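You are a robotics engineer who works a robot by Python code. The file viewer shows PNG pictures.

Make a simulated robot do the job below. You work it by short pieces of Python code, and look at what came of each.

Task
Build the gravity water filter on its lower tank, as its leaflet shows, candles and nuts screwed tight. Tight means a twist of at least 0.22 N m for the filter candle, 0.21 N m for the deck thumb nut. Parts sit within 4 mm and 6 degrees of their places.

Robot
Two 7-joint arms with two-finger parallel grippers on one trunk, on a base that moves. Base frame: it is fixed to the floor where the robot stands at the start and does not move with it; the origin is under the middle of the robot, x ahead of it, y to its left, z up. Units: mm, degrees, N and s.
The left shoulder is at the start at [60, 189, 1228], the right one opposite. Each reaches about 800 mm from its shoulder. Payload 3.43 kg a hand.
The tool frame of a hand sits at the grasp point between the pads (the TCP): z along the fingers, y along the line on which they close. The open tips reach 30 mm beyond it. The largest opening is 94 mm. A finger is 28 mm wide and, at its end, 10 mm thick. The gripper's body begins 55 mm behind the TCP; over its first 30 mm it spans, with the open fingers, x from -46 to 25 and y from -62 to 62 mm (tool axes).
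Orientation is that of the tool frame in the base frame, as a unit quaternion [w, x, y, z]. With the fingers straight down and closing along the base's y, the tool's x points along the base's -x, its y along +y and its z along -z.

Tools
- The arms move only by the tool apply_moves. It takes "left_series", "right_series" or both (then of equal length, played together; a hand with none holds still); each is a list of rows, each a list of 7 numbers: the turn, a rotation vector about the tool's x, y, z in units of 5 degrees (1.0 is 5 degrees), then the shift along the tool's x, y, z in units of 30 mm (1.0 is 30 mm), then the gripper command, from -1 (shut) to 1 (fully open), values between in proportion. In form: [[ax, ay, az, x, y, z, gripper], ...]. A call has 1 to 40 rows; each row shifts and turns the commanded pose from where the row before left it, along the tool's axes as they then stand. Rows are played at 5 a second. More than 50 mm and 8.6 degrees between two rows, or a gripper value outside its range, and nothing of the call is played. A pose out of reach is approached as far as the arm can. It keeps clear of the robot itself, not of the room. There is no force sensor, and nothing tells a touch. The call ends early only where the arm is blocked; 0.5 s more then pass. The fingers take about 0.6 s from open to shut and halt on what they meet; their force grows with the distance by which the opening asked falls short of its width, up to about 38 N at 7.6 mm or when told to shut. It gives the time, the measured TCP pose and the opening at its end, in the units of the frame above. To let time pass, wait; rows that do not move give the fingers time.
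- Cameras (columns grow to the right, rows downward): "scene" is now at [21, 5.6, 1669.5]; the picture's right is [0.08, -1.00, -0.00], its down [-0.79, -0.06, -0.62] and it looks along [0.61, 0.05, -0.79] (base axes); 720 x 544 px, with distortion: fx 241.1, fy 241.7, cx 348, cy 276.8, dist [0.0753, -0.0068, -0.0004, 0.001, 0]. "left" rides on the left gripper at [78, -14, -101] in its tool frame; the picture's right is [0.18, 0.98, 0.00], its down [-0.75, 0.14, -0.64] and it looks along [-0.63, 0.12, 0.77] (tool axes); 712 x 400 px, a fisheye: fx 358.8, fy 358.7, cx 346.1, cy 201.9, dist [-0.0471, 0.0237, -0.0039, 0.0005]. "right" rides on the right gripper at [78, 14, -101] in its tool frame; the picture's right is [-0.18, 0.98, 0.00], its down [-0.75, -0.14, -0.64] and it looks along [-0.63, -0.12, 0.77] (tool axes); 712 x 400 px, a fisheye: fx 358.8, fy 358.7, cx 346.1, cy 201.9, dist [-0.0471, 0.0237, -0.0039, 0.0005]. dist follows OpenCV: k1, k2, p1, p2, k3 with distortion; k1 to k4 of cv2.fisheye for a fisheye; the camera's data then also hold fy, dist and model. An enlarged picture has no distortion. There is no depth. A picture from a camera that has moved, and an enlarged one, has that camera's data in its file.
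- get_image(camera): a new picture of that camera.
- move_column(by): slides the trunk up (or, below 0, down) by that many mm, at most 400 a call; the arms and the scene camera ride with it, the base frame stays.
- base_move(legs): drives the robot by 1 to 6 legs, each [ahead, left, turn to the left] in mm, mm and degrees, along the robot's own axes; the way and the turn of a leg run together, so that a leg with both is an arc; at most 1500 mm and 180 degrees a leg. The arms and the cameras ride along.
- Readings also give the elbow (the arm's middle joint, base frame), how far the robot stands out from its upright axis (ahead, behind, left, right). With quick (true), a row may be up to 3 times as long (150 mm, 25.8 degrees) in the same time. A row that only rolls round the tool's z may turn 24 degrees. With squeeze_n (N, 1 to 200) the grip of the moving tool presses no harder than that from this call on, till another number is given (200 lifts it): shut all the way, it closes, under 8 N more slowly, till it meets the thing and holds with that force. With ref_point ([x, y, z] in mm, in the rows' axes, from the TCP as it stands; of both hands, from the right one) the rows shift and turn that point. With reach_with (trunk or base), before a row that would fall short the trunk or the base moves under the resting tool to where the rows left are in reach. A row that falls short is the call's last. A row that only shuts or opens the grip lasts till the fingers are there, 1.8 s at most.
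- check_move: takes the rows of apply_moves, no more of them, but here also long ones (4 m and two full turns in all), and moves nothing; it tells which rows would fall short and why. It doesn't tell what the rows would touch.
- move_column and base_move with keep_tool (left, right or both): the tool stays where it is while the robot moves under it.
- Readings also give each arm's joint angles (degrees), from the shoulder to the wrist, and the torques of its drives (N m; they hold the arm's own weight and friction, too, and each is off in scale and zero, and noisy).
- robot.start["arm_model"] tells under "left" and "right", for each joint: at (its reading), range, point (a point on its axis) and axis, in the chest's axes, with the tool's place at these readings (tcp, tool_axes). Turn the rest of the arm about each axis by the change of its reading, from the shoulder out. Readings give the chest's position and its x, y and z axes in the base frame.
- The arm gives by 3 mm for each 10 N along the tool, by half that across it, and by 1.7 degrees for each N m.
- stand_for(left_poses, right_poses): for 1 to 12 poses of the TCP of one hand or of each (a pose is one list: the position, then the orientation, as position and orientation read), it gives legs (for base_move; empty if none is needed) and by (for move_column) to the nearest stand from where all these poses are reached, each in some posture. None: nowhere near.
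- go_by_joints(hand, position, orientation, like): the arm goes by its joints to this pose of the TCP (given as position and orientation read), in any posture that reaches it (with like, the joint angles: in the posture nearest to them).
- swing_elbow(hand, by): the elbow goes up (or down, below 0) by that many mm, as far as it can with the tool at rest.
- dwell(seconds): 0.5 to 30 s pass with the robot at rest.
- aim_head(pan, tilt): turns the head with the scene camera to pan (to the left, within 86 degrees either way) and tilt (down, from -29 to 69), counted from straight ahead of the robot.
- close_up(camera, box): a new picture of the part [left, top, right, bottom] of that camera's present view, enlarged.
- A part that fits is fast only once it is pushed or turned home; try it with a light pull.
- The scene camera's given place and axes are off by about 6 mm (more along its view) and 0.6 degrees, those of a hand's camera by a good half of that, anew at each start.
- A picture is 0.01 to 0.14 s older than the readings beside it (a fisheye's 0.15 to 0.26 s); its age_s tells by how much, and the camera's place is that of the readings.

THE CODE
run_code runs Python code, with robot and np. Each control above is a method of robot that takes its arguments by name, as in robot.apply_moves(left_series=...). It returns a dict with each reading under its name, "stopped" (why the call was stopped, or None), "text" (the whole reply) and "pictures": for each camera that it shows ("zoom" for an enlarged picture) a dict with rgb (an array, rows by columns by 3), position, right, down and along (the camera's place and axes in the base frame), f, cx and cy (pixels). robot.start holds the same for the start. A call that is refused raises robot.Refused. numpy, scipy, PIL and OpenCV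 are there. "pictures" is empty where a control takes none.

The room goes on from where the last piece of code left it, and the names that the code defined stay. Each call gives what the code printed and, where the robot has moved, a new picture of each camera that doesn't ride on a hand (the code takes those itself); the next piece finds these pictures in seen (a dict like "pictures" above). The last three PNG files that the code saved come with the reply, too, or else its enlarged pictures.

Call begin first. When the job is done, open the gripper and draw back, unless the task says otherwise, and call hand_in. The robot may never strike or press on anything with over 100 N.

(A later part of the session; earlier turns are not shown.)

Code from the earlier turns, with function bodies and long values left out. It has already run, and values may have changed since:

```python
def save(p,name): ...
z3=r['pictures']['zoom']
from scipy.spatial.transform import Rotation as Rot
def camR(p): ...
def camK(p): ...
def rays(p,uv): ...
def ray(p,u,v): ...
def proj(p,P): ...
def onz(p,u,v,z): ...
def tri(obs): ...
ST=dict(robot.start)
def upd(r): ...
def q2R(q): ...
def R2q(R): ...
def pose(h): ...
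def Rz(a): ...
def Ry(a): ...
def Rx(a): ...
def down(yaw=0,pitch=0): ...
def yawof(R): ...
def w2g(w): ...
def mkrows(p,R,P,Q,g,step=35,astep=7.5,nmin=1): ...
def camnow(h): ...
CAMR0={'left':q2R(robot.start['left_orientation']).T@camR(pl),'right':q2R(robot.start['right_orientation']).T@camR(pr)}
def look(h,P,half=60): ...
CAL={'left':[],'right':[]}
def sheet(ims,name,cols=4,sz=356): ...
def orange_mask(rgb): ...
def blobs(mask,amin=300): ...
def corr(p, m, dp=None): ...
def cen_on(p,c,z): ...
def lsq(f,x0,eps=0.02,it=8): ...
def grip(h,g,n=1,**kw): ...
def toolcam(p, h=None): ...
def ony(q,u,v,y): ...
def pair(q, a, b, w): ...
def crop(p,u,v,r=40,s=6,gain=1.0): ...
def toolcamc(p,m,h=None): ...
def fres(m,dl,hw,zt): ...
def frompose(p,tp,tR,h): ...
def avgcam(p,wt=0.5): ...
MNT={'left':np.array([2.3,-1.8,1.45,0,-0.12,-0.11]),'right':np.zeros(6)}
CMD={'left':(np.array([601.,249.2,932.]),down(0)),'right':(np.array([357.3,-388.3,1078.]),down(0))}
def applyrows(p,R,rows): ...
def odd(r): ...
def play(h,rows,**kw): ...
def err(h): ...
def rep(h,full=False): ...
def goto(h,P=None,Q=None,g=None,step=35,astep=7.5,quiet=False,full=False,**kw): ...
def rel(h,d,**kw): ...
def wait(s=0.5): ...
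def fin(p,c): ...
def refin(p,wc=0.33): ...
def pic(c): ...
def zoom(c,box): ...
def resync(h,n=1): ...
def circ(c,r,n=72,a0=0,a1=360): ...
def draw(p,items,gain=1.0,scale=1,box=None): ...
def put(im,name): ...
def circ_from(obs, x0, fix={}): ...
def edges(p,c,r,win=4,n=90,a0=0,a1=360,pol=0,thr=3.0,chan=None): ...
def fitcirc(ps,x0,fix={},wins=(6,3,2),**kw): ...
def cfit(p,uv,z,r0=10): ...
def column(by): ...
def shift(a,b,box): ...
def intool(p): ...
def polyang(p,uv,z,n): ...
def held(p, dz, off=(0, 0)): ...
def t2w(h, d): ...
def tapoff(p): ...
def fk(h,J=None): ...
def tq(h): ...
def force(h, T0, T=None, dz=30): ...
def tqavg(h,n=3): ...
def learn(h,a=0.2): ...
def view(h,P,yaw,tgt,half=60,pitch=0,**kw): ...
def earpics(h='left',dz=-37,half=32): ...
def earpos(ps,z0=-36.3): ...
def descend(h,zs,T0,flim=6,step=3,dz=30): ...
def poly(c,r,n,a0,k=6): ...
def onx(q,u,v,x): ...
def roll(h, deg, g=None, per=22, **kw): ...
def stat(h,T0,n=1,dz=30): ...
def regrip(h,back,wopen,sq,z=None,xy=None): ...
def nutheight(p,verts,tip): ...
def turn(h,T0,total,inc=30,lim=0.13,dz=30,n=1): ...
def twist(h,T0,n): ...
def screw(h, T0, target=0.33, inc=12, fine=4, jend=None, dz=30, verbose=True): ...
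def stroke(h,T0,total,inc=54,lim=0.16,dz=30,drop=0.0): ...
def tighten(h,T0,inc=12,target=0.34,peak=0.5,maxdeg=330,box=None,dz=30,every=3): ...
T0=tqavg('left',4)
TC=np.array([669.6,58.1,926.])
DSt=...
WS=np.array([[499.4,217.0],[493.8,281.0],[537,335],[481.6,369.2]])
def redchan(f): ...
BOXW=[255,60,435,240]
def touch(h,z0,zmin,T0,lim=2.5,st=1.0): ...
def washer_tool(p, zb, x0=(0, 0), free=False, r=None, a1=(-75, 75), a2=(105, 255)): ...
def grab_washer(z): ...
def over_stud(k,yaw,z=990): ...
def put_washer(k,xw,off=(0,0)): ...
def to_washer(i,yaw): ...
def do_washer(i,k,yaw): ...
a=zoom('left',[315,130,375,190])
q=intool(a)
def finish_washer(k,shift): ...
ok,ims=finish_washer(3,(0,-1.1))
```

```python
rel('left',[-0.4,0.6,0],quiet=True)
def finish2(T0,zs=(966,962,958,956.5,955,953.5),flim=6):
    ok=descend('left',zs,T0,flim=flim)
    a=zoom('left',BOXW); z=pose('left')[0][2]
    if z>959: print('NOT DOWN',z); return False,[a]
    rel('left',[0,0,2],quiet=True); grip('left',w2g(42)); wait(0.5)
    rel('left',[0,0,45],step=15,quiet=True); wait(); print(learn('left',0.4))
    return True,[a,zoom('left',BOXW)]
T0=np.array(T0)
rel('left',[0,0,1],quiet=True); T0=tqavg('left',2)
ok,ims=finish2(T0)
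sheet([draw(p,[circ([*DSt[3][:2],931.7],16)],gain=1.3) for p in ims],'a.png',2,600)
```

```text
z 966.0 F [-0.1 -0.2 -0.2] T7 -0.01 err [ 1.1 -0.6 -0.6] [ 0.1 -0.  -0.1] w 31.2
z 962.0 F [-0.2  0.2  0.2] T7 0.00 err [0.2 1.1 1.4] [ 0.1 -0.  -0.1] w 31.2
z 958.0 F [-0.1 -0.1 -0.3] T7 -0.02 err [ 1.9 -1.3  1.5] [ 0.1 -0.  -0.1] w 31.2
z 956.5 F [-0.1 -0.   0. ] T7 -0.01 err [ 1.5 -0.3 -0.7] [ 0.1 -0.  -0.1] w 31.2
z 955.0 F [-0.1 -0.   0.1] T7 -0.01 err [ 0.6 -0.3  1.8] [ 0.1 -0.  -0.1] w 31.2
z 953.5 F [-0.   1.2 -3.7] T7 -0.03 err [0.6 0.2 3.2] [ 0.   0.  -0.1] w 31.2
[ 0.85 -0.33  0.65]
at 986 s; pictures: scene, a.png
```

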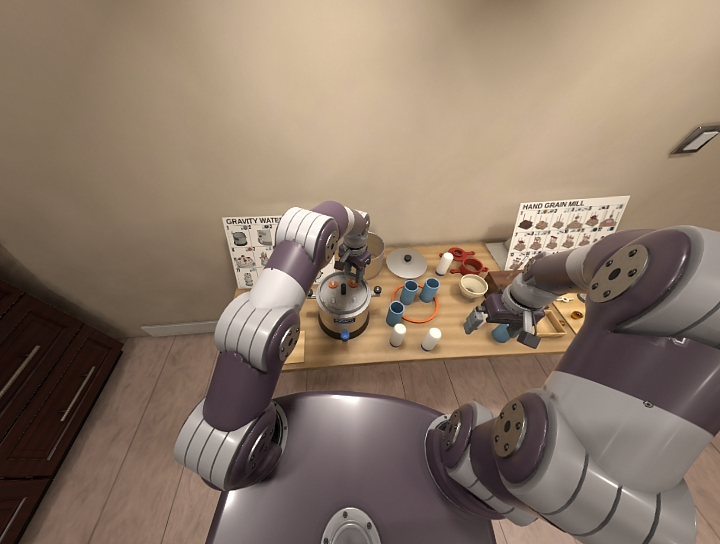

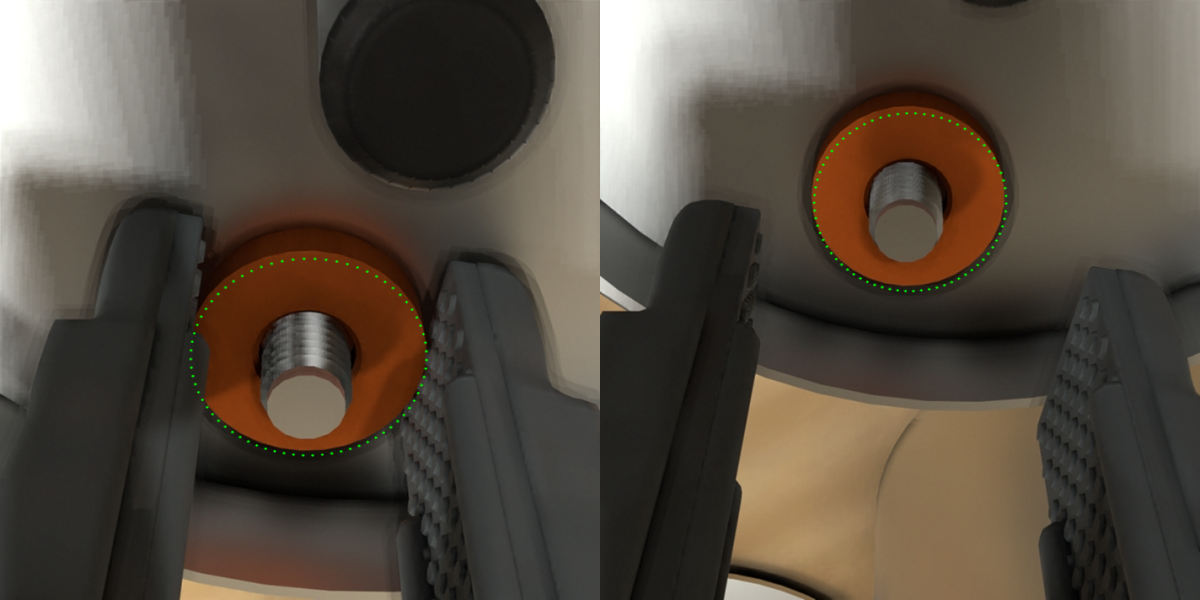

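```python
def pre_washer(i,k,yaw):
    p,x,z=to_washer(i,yaw)
    p1_,xw=grab_washer(z)
    assert 29<ST['left_gripper_width']<33
    p2_=over_stud(k,yaw,1004)
    S=DSt[k]; P=np.r_[S[:2],974]+t2w('left',[-xw[0],-xw[1],0])
    goto('left',P,step=8,quiet=True); wait()
    a=zoom('left',[315,125,375,185]); q=intool(a); zs=941.8-a['eP'][2]
    return xw,[draw(p2_,[circ(DSt[k],5,36),circ([*p2_['eP'][:2],941.5],5,36)],gain=1.3),draw(q,[circ([xw[0],xw[1],zs],5)],gain=1.6)]
xw,ims=pre_washer(2,1,-37.75); sheet(ims,'a.png',2,712)
```

```text
washer [  1.37   0.53 -47.03  16.06   5.73] 0.034
touch 797.0 [ 1.8 -1.1 -2.7] [539.1 334.4 797.7]
washer [ -1.25  -0.59 -30.    16.06   5.73] 0.037
w 31.0
in hand (array([ -1.47,  -0.02, -29.95,  16.06,   5.73]), 0.032)
[-0.29  0.36  0.87]
at 1010 s; pictures: scene, a.png
```

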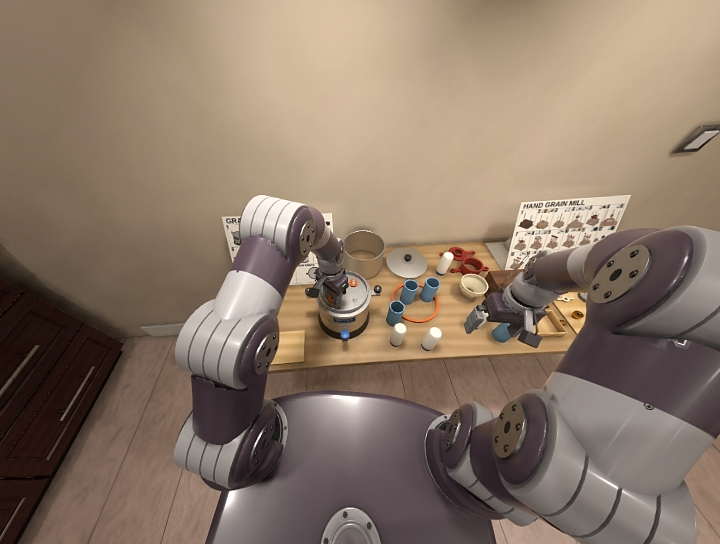

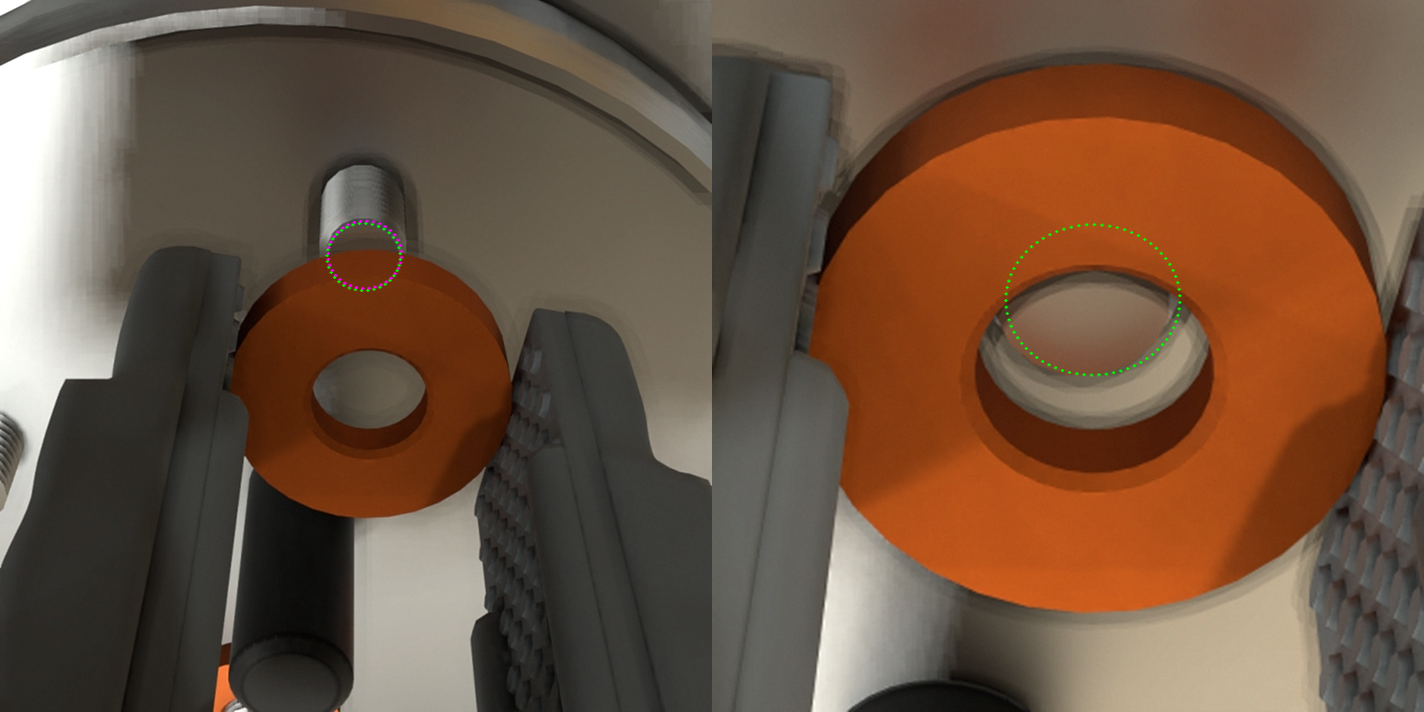

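```python
rel('left',t2w('left',[0,-0.4,0]),quiet=True); T0=tqavg('left',2)
ok,ims0=finish2(T0,zs=(971,968,965,961,958,956,954.5,953),flim=5)
ims0=[draw(p,[circ([*DSt[1][:2],931.7],16)],gain=1.3) for p in ims0]; ims=[]
if ok: xw,ims=pre_washer(3,2,52.25)
sheet(ims0+ims,'a.png',2,600)
```

```text
z 971.0 F [ 0.3 -1.9 -4.1] T7 0.06 err [0.8 0.6 2.2] [0.  0.  0.2] w 31.0
z 968.0 F [ 2.2 -0.3 -6.4] T7 0.01 err [ 2.8 -1.4  2.1] [-0.1  0.   0.2] w 31.3
NOT DOWN 970.1
at 1014 s; pictures: scene, a.png
```

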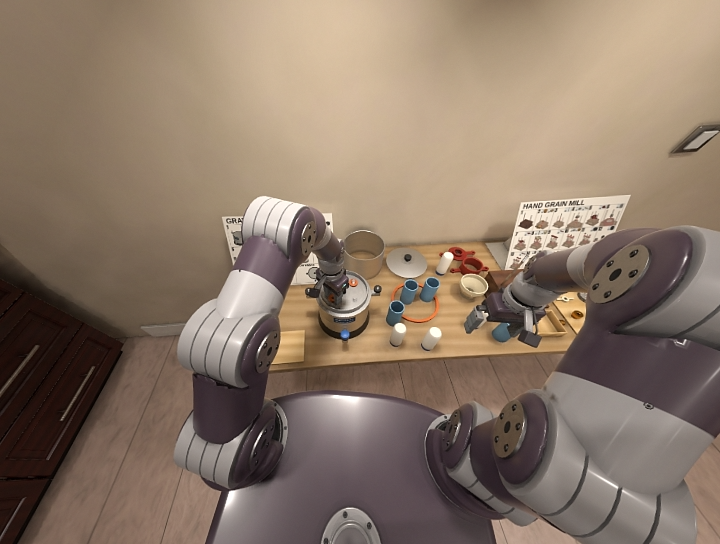

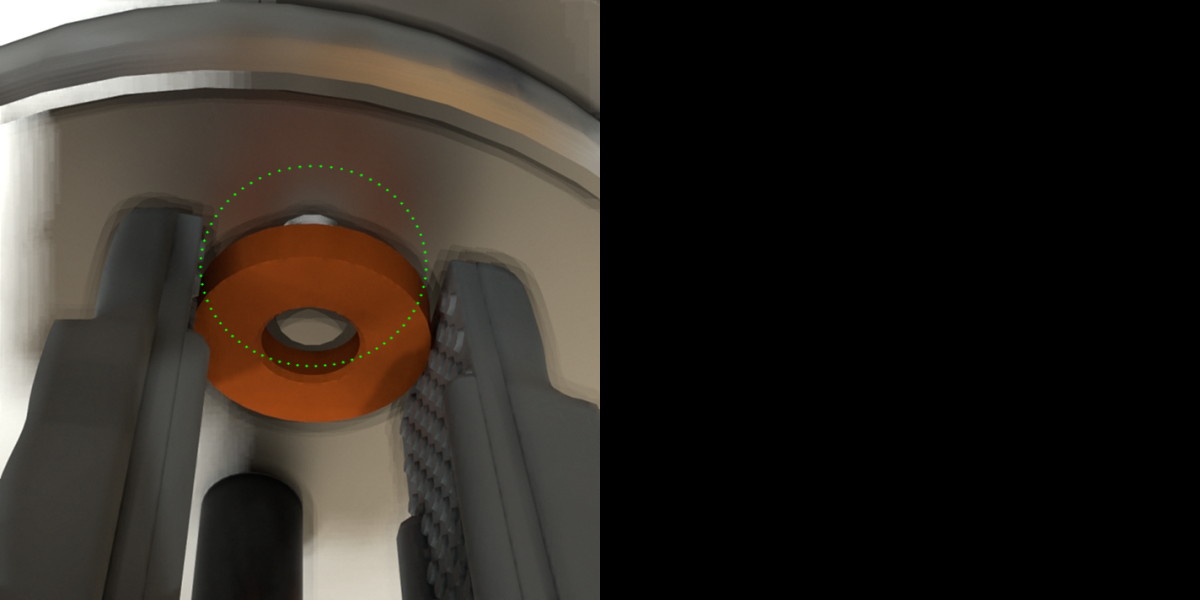

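```python
rel('left',[0,0,8],step=4,quiet=True)
P=CMD['left'][0].copy(); P[2]=1020; goto('left',P,quiet=True); wait(); print(learn('left',0.5))
goto('left',[540,260,1020],quiet=True); learn('left')
goto('left',[530,310,900],quiet=True); wait(); learn('left',0.4)
goto('left',[530,310,810],quiet=True); wait(); learn('left',0.3); T0=tqavg('left',2)
a=zoom('left',BOXW)
descend('left',[804,802,800.5,799,797.5,796],T0,flim=6)
b=zoom('left',BOXW)
sheet([draw(p,[],gain=1.3) for p in (a,b)],'a.png',2,600)
```

```text
[ 1.22 -0.88  0.2 ]
z 804.0 F [-0.  -0.   0.8] T7 -0.04 err [ 0.5  0.2 -0.3] [-0.   0.1  0. ] w 31.3
z 802.0 F [ 0.1 -0.4  0.2] T7 0.00 err [ 1.   0.7 -0. ] [-0.1  0.   0. ] w 31.3
z 800.5 F [ 0.3  0.3 -2.7] T7 -0.03 err [ 0.1 -0.5  0.6] [-0.1 -0.1  0. ] w 31.3
z 799.0 F [ 0.7 -0.9 -2.8] T7 -0.05 err [ 0.4 -1.1 -0. ] [-0.1 -0.1  0. ] w 30.9
z 797.5 F [ 0.9 -1.2 -2.6] T7 -0.01 err [0.4 0.7 1.3] [-0.1 -0.1  0. ] w 31.2
z 796.0 F [ 0.7  0.2 -6.4] T7 0.04 err [0.5 0.7 2.4] [-0.1  0.   0. ] w 31.2
at 1028 s; pictures: scene, a.png
```

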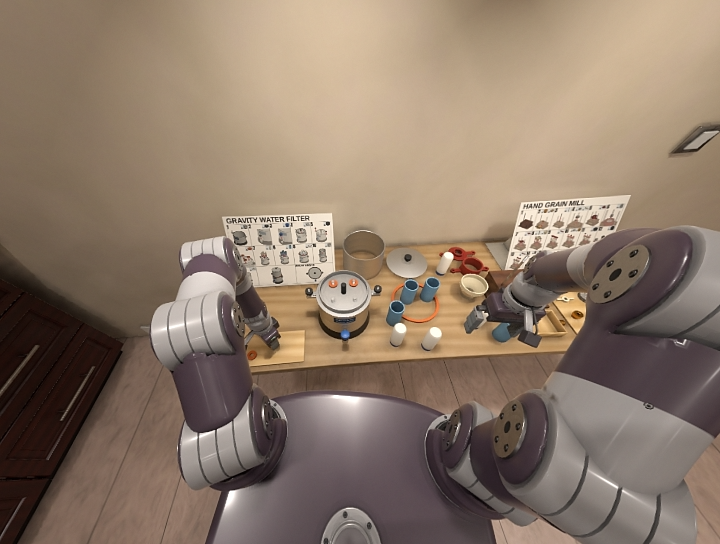

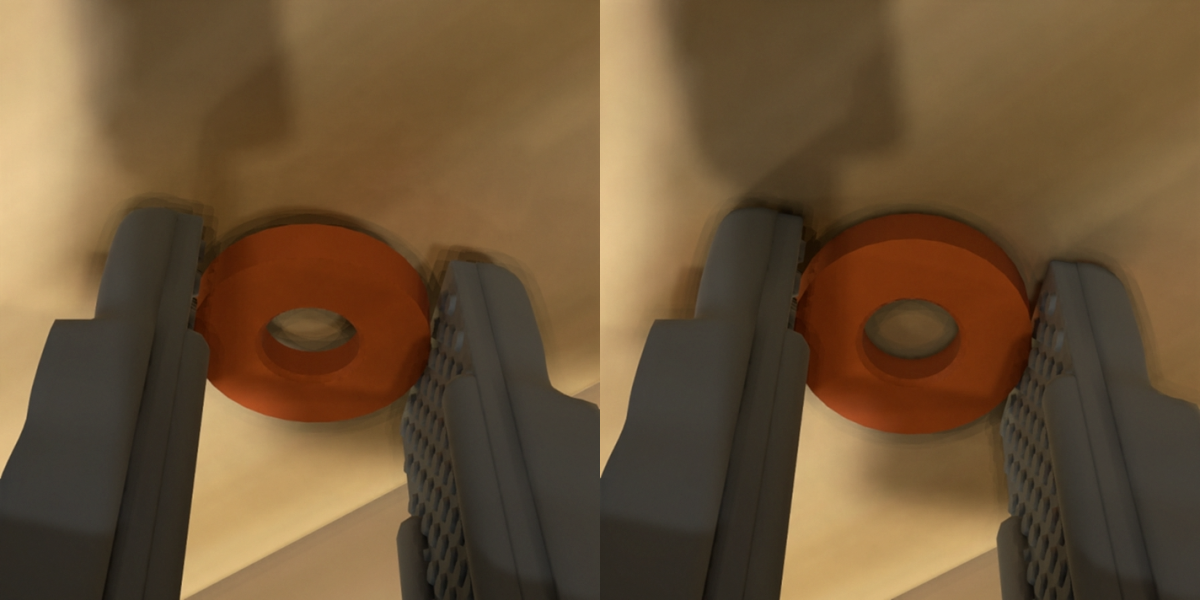

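```python
rel('left',[0,0,2.0],quiet=True); grip('left',w2g(42)); wait(0.5)
def grab_washer(z):
    P=CMD['left'][0].copy(); P[2]=z+1.6; goto('left',P,quiet=True)
    grip('left',-1,squeeze_n=25); wait(0.5); print('w',ST['left_gripper_width'])
    rel('left',[0,0,30],step=10,quiet=True); wait()
    p=zoom('left',BOXW); x=washer_tool(p,-30.5,free='z',a1=(-45,60),a2=(130,235)); print('in hand',x)
    return p,x[0]
def near_stud(k,yaw,xw):
    p2_=over_stud(k,yaw,1004)
    S=DSt[k]; P=np.r_[S[:2],976]+t2w('left',[-xw[0],-xw[1],0])
    goto('left',P,step=8,quiet=True); T0=tqavg('left',3)
    z,F=touch('left',974,967,T0,lim=1.8,st=0.8); print('touch',z,F.round(1),pose('left')[0])
    a=zoom('left',[315,125,375,185]); q=intool(a)
    return T0,z,draw(q,[circ([xw[0],xw[1],xw[2]],5)],gain=1.6)
p1_,xw=grab_washer(797)
T0,z,im=near_stud(1,-37.75,xw); put(im,'a.png')
```

```text
w 30.9
in hand (array([ -1.9 ,  -0.03, -30.32,  16.06,   5.73]), 0.032)
[ 1.62 -1.17 -0.53]
touch None [ 0.2 -0.  -0.1] [629.6  89.8 966.3]
at 1050 s; pictures: scene, a.png
```

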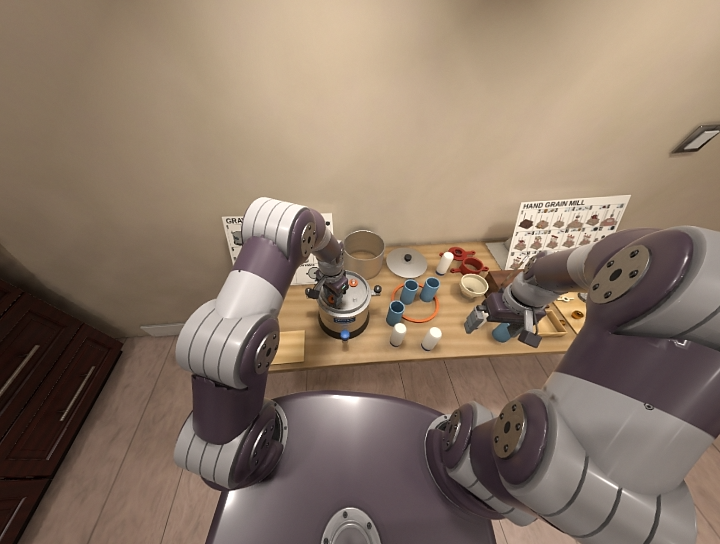

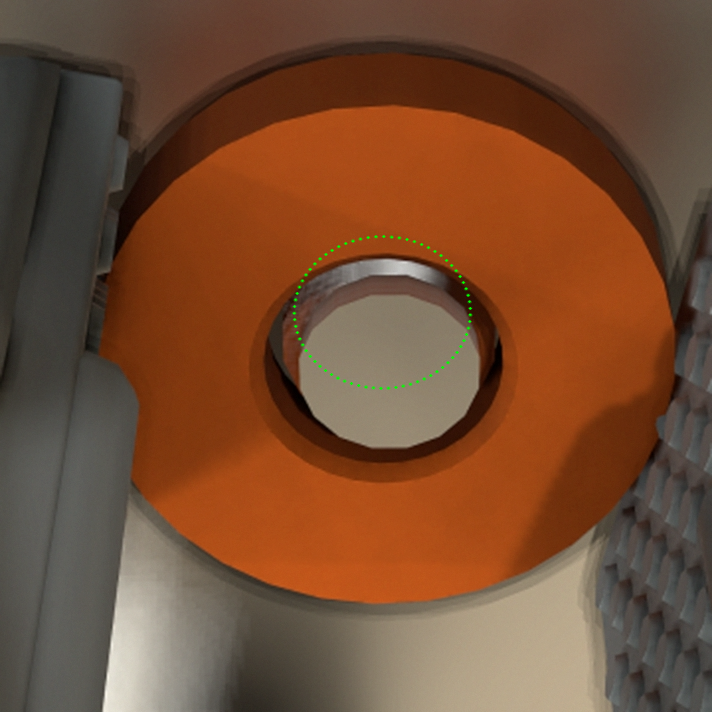

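```python
ok,ims0=finish2(T0,zs=(962,958,956.5,955,953.5),flim=4)
ims0=[draw(p,[circ([*DSt[1][:2],931.7],16)],gain=1.3) for p in ims0]
assert ok
p,x,z=to_washer(3,52.25)
p1_,xw=grab_washer(z)
assert 29<ST['left_gripper_width']<33
T0,z,im=near_stud(2,52.25,xw)
sheet(ims0[1:]+[im],'a.png',2,712)
```

```text
z 962.0 F [ 0.1 -0.   0.6] T7 -0.02 err [-0.8  0.   0.1] [-0.   0.  -0.1] w 30.9
z 958.0 F [-0.  -0.1  0.2] T7 -0.01 err [ 0.  -1.2 -0.6] [-0.1 -0.1 -0.1] w 30.9
z 956.5 F [0.2 0.2 0.7] T7 -0.02 err [ 0.4  1.1 -0.1] [-0.   0.  -0.1] w 30.9
z 955.0 F [ 0.4  0.5 -2.7] T7 0.02 err [0.4 0.2 2.5] [-0.2 -0.  -0.1] w 30.9
z 953.5 F [ 1.2  0.  -7.4] T7 -0.04 err [0.4 0.2 4. ] [-0.1  0.1 -0.1] w 30.9
[-0.88 -0.5  -0.71]
washer [ -0.16  -2.04 -46.19  16.06   5.73] 0.034
touch 797.0 [-0.5 -0.5 -3.4] [482.6 367.8 797.4]
washer [  0.66   1.06 -30.    16.06   5.73] 0.032
w 31.0
in hand (array([  0.27,  -0.04, -29.05,  16.06,   5.73]), 0.041)
[ 1.6  -0.66 -0.86]
touch None [ 0.1 -0.1 -0.1] [636.8  17.5 968.5]
at 1094 s; pictures: scene, a.png
```

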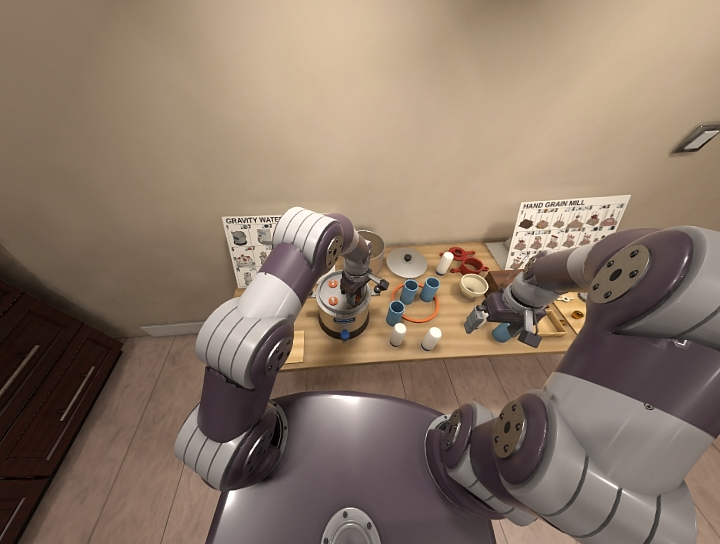

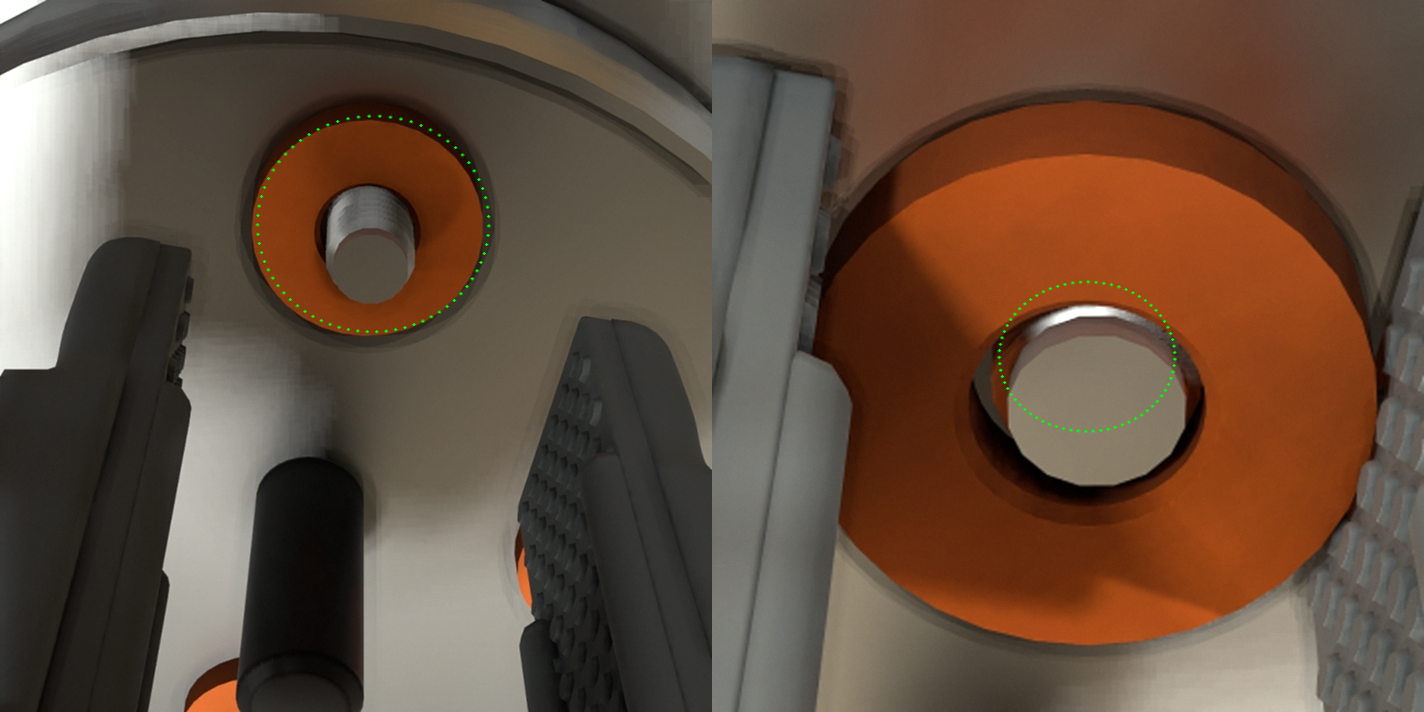

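```python
ok,ims0=finish2(T0,zs=(962,958,956.5,955,953.5),flim=4); assert ok
P=CMD['left'][0].copy(); P[2]=1040; goto('left',P,quiet=True,g=1)
VL4=[view('left',TC+Rz(y)@np.array([-10,0,0])+[0,0,115],y,TC+[0,0,5],150) for y in (52,-38)]
goto('left',[500,400,1060],down(0),full=True)
wait(); print(learn('right',1.0)); rep('right',True)
goto('right',[560,-200,1080],down(0),g=1,full=True); wait(); print(learn('right',0.5))
CAL['right']=[]
for yaw,pit,zz,back in [(10,0,1060,15),(50,0,1040,10),(95,0,1070,20),(135,0,1045,10),(60,-12,1060,50),(0,-12,1050,45),(-35,0,1035,5),(-80,0,1060,20),(-30,-10,1080,60)]:
    P=TC+Rz(yaw)@np.array([-back,0,0]); P[2]=zz
    c=robot.check_move(right_series=mkrows(*CMD['right'],P,down(yaw,pit),1,2000,360))
    CAL['right'].append(view('right',P,yaw,TC+[0,0,5],150,pitch=pit))
print(c['text'])
sheet(VL4+CAL['right'],'a.png')
```

```text
z 962.0 F [-0.1  0.  -0.2] T7 -0.03 err [-0.6 -0.6 -0.1] [0.1 0.1 0. ] w 31.0
z 958.0 F [ 0.2  0.1 -0.2] T7 -0.01 err [-0.5  0.2  1.6] [0.1 0.1 0. ] w 31.0
z 956.5 F [-0.1 -0.  -0.1] T7 0.03 err [-0.4  0.3  0.7] [0.1 0.1 0. ] w 31.0
z 955.0 F [ 0.4  0.1 -1. ] T7 -0.01 err [-1.   1.8  1.1] [-0.   0.1 -0. ] w 31.0
z 953.5 F [ 2.3 -1.6 -5.1] T7 0.02 err [-0.9  1.8  2.6] [ 0.1  0.1 -0. ] w 31.0
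[0.09 1.22 0.9 ]
left [ 663.   50. 1041.] 52 e [-0.6  1.1 -1.2] J [-17.8, 31.9, 19.7, 80.1, -0.4, 48.0, 69.8]
left [ 662.   64. 1041.] -38 e [-0.5  0.3 -0.2] J [-16.2, 30.8, 20.3, 81.0, -0.1, 47.9, -21.8]
left t 1111.5 cmd [ 500.  400. 1060.] yaw 0.0 err [ 1.8 -1.5 -1.2] [ 0.1 -0.3 -0.3] w 94.0 T [0.42, -8.49, -8.86, -3.58, -0.05, 0.12, 0.04] J [37.5, 9.2, 27.7, 104.9, 0.0, 37.8, -38.0]
[-0.56 -0.94  0.15]
right t 1112.0 cmd [ 497.8 -328.4 1081.5] yaw 0.2 err [-0.7 -0.5 -0.4] [-0. -0.  0.] w 93.9 T [-0.3, -10.02, -11.86, -5.63, -0.11, 0.02, 0.03] J [27.4, -5.5, 37.6, 106.8, 0.0, 41.1, -27.5]
right t 1113.8 cmd [ 560. -200. 1080.] yaw 0.0 err [0.3 1.5 0.1] [-0.1  0.   0.2] w 93.9 T [-0.14, -11.6, -12.42, -5.65, -0.02, -0.04, -0.03] J [1.9, 0.4, 35.3, 101.5, 0.0, 42.7, -1.9]
[0.45 0.08 0.64]
right [ 655.   55. 1060.] 10 e [-0.7  3.2 -0.3] J [-29.8, 38.1, 16.2, 70.2, 0.2, 55.2, 19.9]
right [ 663.   50. 1040.] 50 e [-0.3  1.4  0.1] J [-28.7, 40.9, 16.6, 68.5, 0.1, 54.0, -20.9]
right [ 671.   38. 1070.] 95 e [-0.3 -1.4 -0.7] J [-27.0, 41.3, 8.9, 74.0, -0.3, 54.9, -67.7]
right [ 677.   51. 1045.] 135 e [0.9 0.9 1.3] J [-28.0, 47.2, 7.5, 70.2, -0.2, 55.1, -106.6]
right [ 645.   15. 1060.] 60 e [-0.2  0.3  0.9] J [-22.6, 29.5, 15.5, 91.0, 12.8, 35.1, -47.3]
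right [ 625.   58. 1050.] 0 e [ 1.7 -0.5  0. ] J [-34.5, 30.1, 16.0, 90.0, -11.7, 34.6, 43.6]
right [ 666.   61. 1035.] -35 e [1.1 0.3 0.9] J [-29.6, 45.3, 9.1, 70.7, -0.1, 55.0, 64.8]
NOTE: ['right hand out of reach, approached as far as the arm can: row 3 (row 3: joint 6 at its end (1 is at the shoulder); short by 5.0 mm and 7.0 degrees)']
resynced
right [ 666.   78. 1060.] -80 e [ 0.9  0.  -0.2] J [-30.0, 45.4, 8.0, 71.0, 0.2, 55.4, 81.1]
Traceback (most recent call last):
  File "code75", line 12, in <module>
    CAL['right'].append(view('right',P,yaw,TC+[0,0,5],150,pitch=pit))
                        ~~~~^^^^^^^^^^^^^^^^^^^^^^^^^^^^^^^^^^^^^^^^
  File "code32", line 11, in view
    if r['bad']: raise RuntimeError('short')
                 ^^^^^^^^^^^^^^^^^^^^^^^^^^^
RuntimeError: short
at 1134 s; pictures: scene, 2005_zoom.png, 2010_zoom.png, 2015_zoom.png
```

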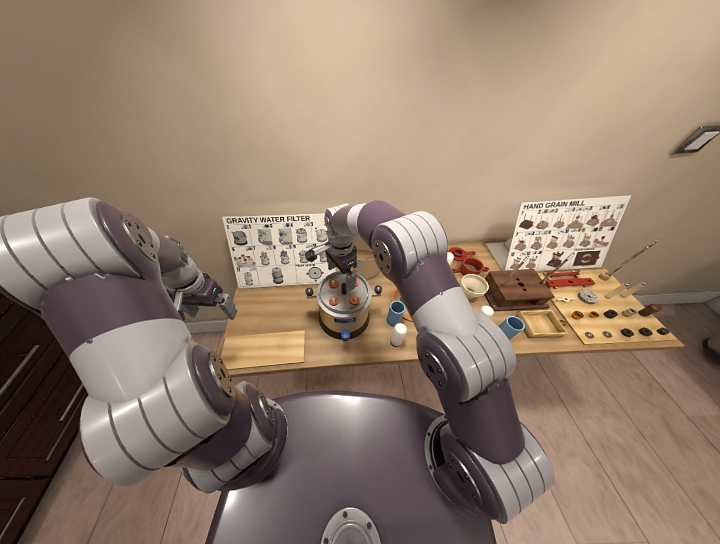

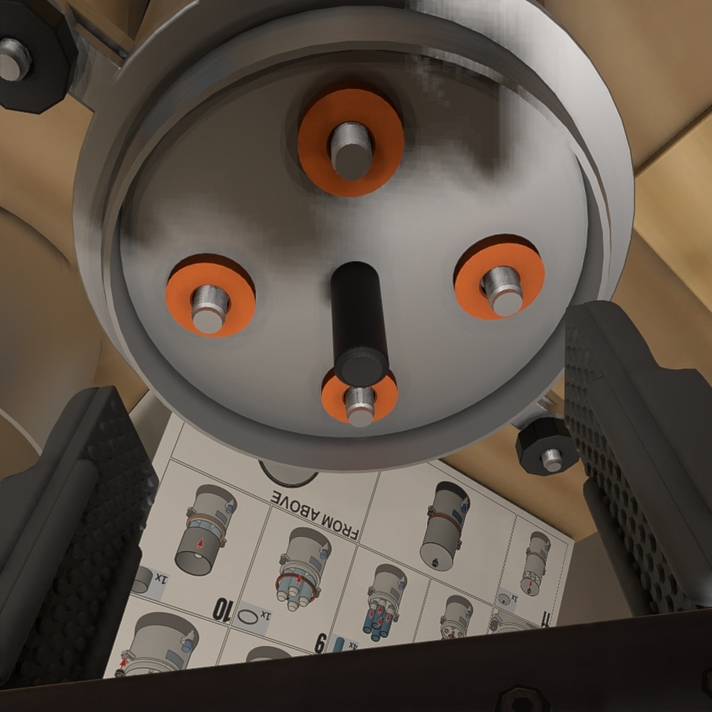

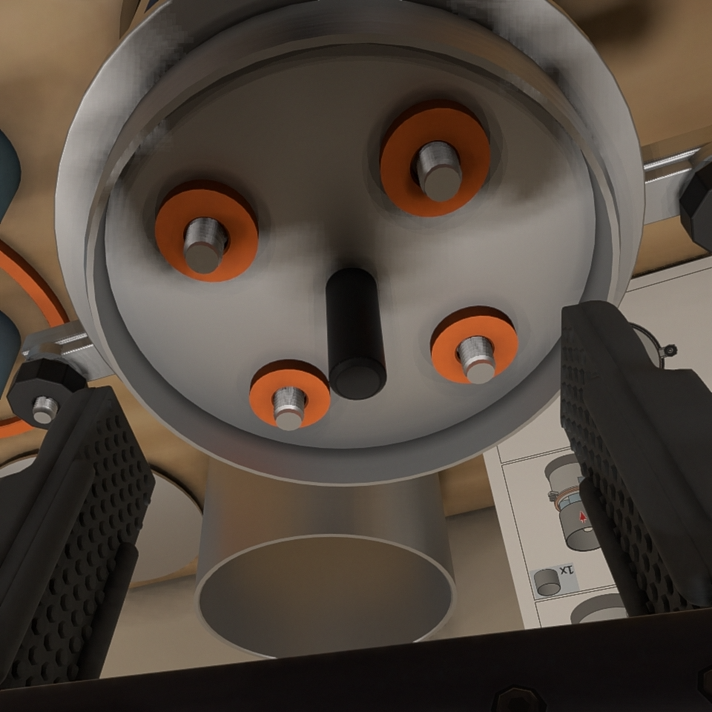

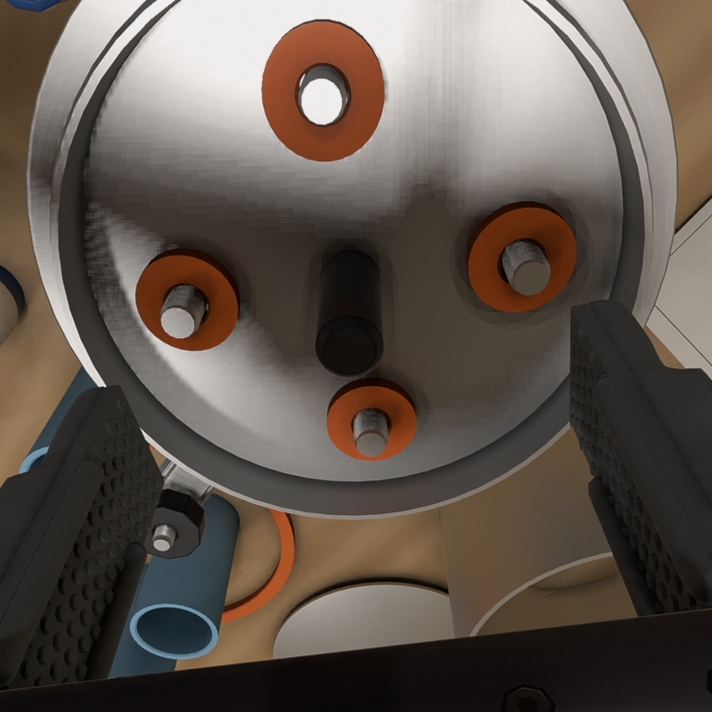

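```python
goto('right',[560,-200,1030],down(0),full=True)
column(110)
goto('right',[540,-330,1000],down(0),full=True); wait(); print(learn('right',0.5))
FGR=[]
for w in [94,50]:
    grip('right',w2g(w)); wait(0.5)
    z=zoom('right',[190,60,510,320]); z['w']=ST['right_gripper_width']; FGR.append(z); print(z['w'])
grip('right',1)
put(draw(FGR[0],[],gain=1.5),'a.png'); put(draw(FGR[1],[],gain=1.5),'b.png')
```

```text
right t 1136.8 cmd [ 560. -200. 1030.] yaw 0.0 err [-1.4 -1.8 -0.2] [-0.1 -0.2 -0.1] w 93.9 T [-0.55, -12.63, -11.78, -5.14, -0.12, 0.12, 0.01] J [2.4, 14.1, 24.0, 111.8, -0.2, 29.9, -2.1]
[] [-876.0, 114.0]
left [ 0.55 -0.38  0.5 ]
right [-0.44 -1.95  0.01]
right t 1140.8 cmd [ 540. -330. 1000.] yaw 0.0 err [ 0.6 -3.2 -0.2] [-0.1  0.1 -0.1] w 93.9 T [-0.71, -17.19, -10.99, -2.9, -0.1, -0.08, 0.01] J [25.1, 35.6, 31.5, 100.7, 0.3, 12.2, -25.2]
[ 0.76 -3.58  0.05]
93.9
50.2
at 1144 s; pictures: scene, a.png, b.png
```

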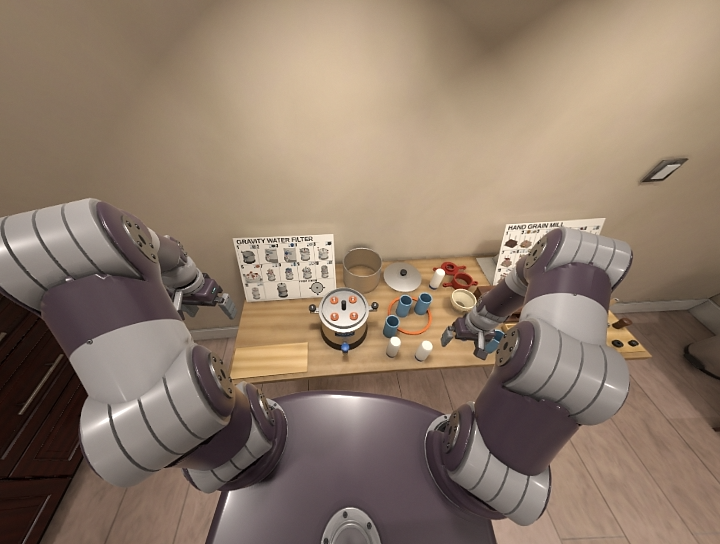

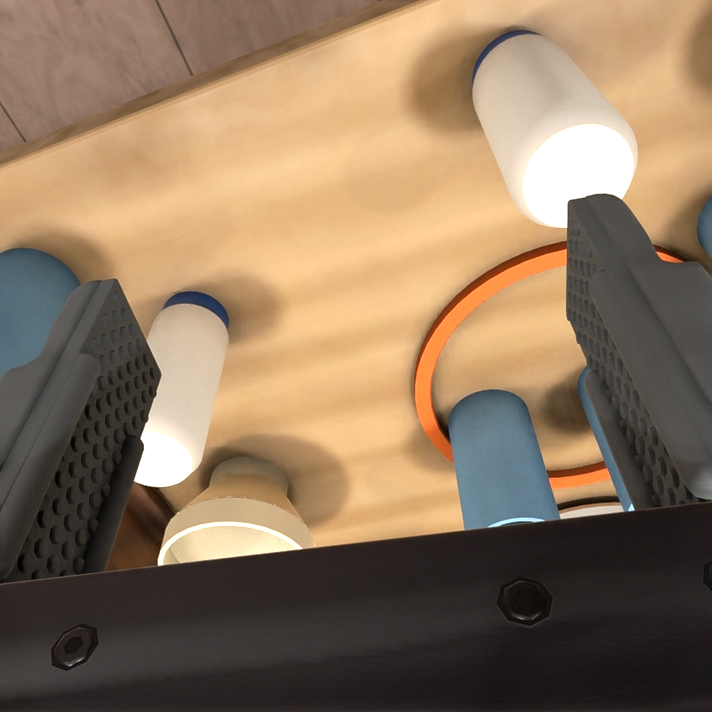

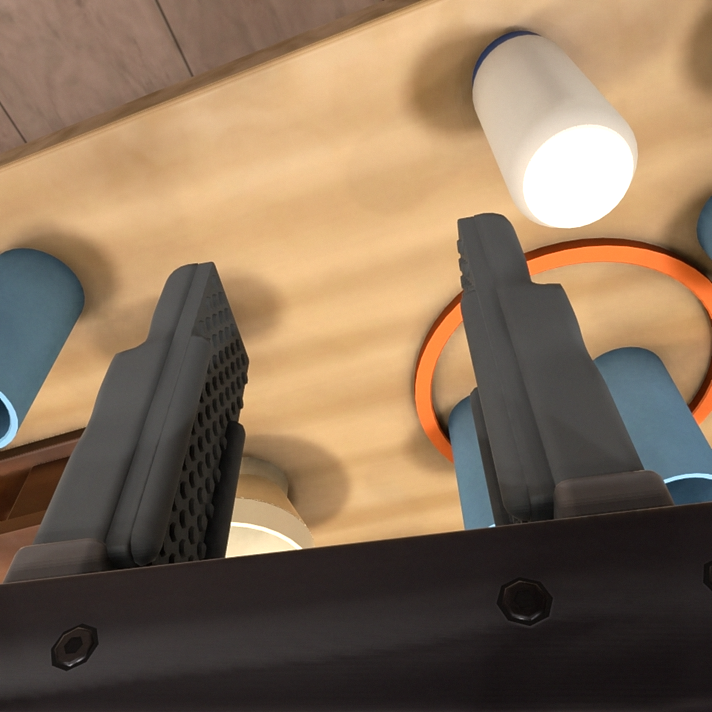

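```python
sheet([crop(FGR[0],120,280,gain=2),crop(FGR[0],570,200,gain=2),crop(FGR[0],160,380,gain=2),crop(FGR[0],570,320,gain=2),crop(FGR[1],210,260,gain=2),crop(FGR[1],460,220,gain=2)],'a.png',3,480)
```

```text
at 1144 s; pictures: a.png
```

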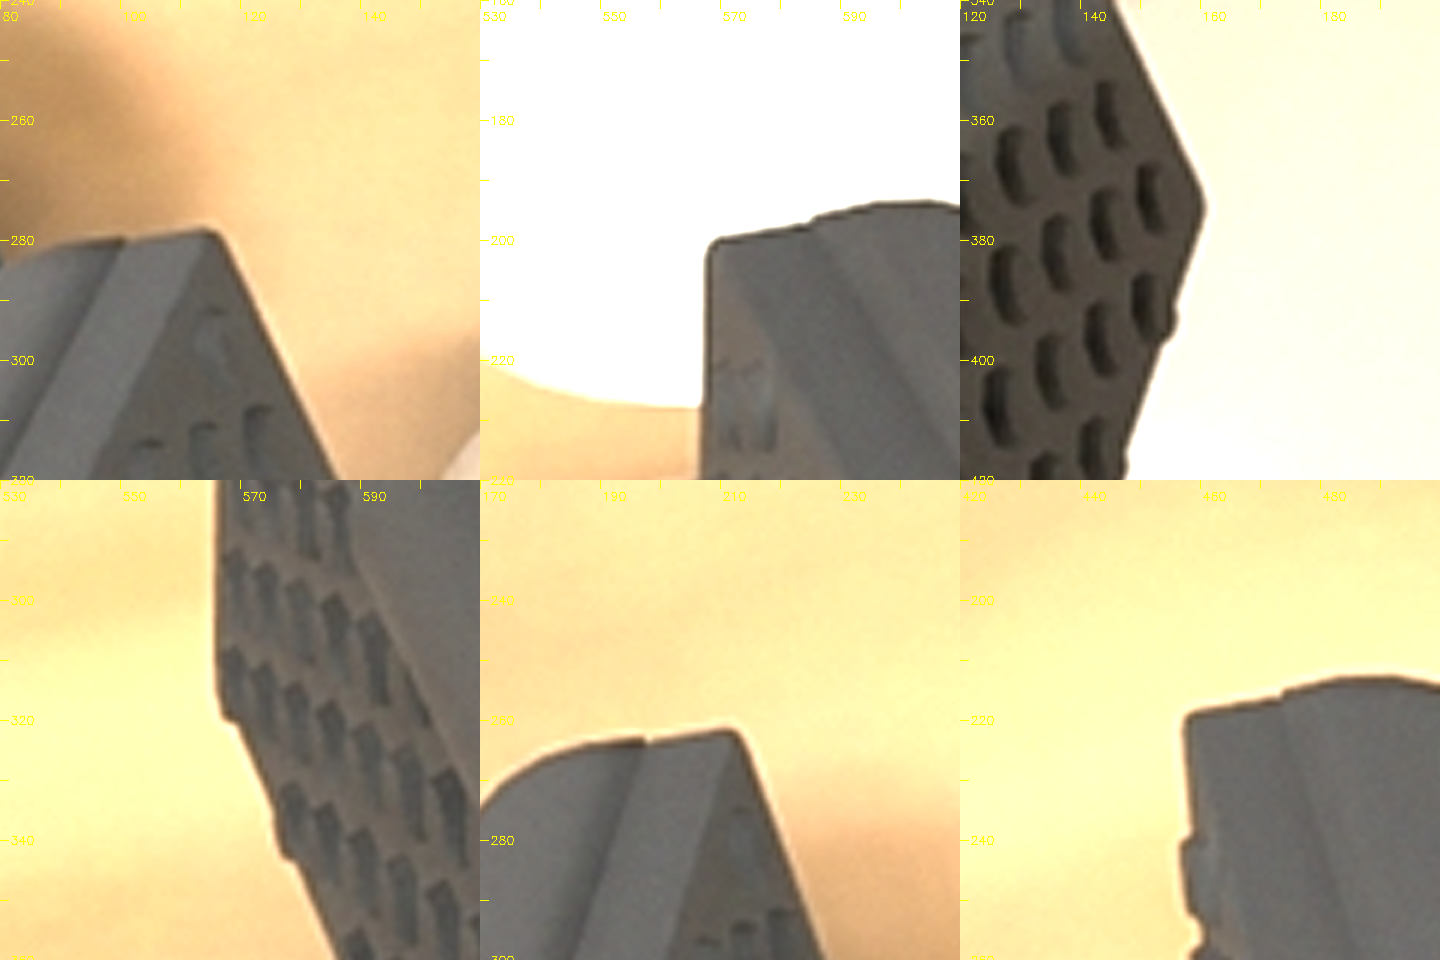

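```python
CAMR0['right']=Rot.from_matrix(np.array([p['tR'].T@camR(p['raw']) for p in CAL['right']+FGR])).mean().as_matrix()
FPR=[(0,1,-1,116.5,278),(0,1,1,568,199.5),(0,-1,-1,161,374.5),(0,-1,1,566,313),(1,1,-1,213.5,261.5),(1,1,1,457.5,219)]
def wobs(ps):
    O=[]
    for i,p in enumerate(ps):
        refin(p)
        for b in blobs(orange_mask(p['rgb']),1500):
            if b['dev']<0.022 and not b['edge']:
                X=onz(p,*b['e'][0],929); dd=[np.linalg.norm(s[:2]-X[:2]) for s in DSt]; k=int(np.argmin(dd))
                if dd[k]<10: O.append((i,k,b['c']))
    return O
MNT['right']=np.zeros(6)
OR=wobs(CAL['right']); OL=wobs(VL4); print(len(OR),len(OL))
def res(x):
    MNT['right']=x[:6]; W=x[6:14].reshape(4,2); z=x[14]; out=[]
    for p in CAL['right']: refin(p)
    for i,k,c in OR: out+=list((cen_on(CAL['right'][i],c[::3],z)[0]-W[k])/1.0)
    for i,k,c in OL: out+=list((cen_on(VL4[i],c[::3],z)[0]-W[k])/1.2)
    fo=[]
    for i,sx,sy,u,v in FPR: fo+=list((proj(toolcamc(FGR[i],x[:6],'right'),[sx*13.78,sy*(FGR[i]['w']/2+1.04),29.78])[0]-[u,v])/0.8)
    return np.r_[out,fo,x[:3]/3,x[3:6]/0.35,(z-928.8)/0.7]
x,rs,J=lsq(res,np.r_[np.zeros(6),np.array(DSt)[:,:2].ravel(),929]); res(x)
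print(x); print(np.sqrt(np.diag(np.linalg.inv(J.T@J)))); print(rs.round(1)); print(np.array(DSt))
MNT['right']=x[:6].copy()
```

```text
19 8
[  2.76   2.12   1.07   0.18   0.19   0.3  701.79  99.25 628.71  90.02 637.27  17.23 711.08  25.84 929.92]
[0.41 0.46 0.32 0.14 0.17 0.11 0.5  0.5  0.42 0.42 0.37 0.37 0.47 0.45 0.52]
[-0.4  0.1  0.1  0.4 -0.1  0.3 -0.8 -0.4 -0.7  0.1 -0.3 -0.5  0.1 -0.1 -0.2  0.2 -0.3 -0.9 -0.6 -0.4 -0.2  0.1 -1.2 -0.7 -0.2 -0.1  1.1 -0.6  1.
 -0.1  0.4 -0.7  0.1 -0.8  0.3 -0.7  0.  -0.6  0.2  1.3 -0.2  1.1  0.5  1.1  0.   0.8  0.5  0.5  0.3  0.5  0.4  0.6  0.4  0.6 -0.  -0.3 -0.4  0.7
  0.9  0.2  0.   0.  -0.9 -0.4  0.9 -0.2  0.9  0.7  0.4  0.5  0.6  0.9  1.6]
[[701.62  99.45 941.5 ]
 [628.25  90.12 941.5 ]
 [637.58  16.75 941.5 ]
 [710.95  26.08 941.5 ]]
at 1144 s; pictures: none, as the robot has not moved
```

```python
TZ=762.5
for n,uv in dict(c1=(252,447),c2=(366,459),c3=(529,389),c4=(417,216),s1=(247,375),s2=(300,303),s3=(368,296),s4=(617,420),ring=(326,318),lid=(298,185),ut=(135,205),cup=(515,285)).items(): print(n,onz(z3,*uv,TZ).round())
SV=[]
for P,yaw in [([520,-190,1040],0),([600,-330,1040],60),([640,-150,1040],-70),([540,-440,1020],10)]:
    goto('right',P,down(yaw),quiet=True); wait(); print(learn('right',0.4),ST['right_joint angles'])
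    SV.append(zoom('right',[170,0,530,290]))
sheet(SV,'a.png',2,712)
```

```text
c1 [ 575. -141.  762.]
c2 [ 569. -259.  762.]
c3 [ 672. -447.  762.]
c4 [ 930. -361.  762.]
s1 [ 667. -138.  762.]
s2 [ 776. -204.  762.]
s3 [ 793. -285.  762.]
s4 [ 638. -533.  762.]
ring [ 755. -233.  762.]
lid [ 975. -214.  762.]
ut [922.  -4. 762.]
cup [ 823. -462.  762.]
[-1.39  0.61  0.87] [0.5, 22.7, 34.3, 114.1, 0.6, 9.0, -1.3]
[0.85 0.42 0.72] [21.1, 36.4, 25.6, 92.8, 0.6, 25.3, -81.7]
[0.3  0.23 0.51] [-5.3, 38.1, 24.9, 89.4, 0.1, 27.5, 75.4]
[0.   1.48 2.29] [39.1, 38.3, 27.7, 90.3, 1.0, 23.6, -49.8]
at 1157 s; pictures: scene, a.png
```

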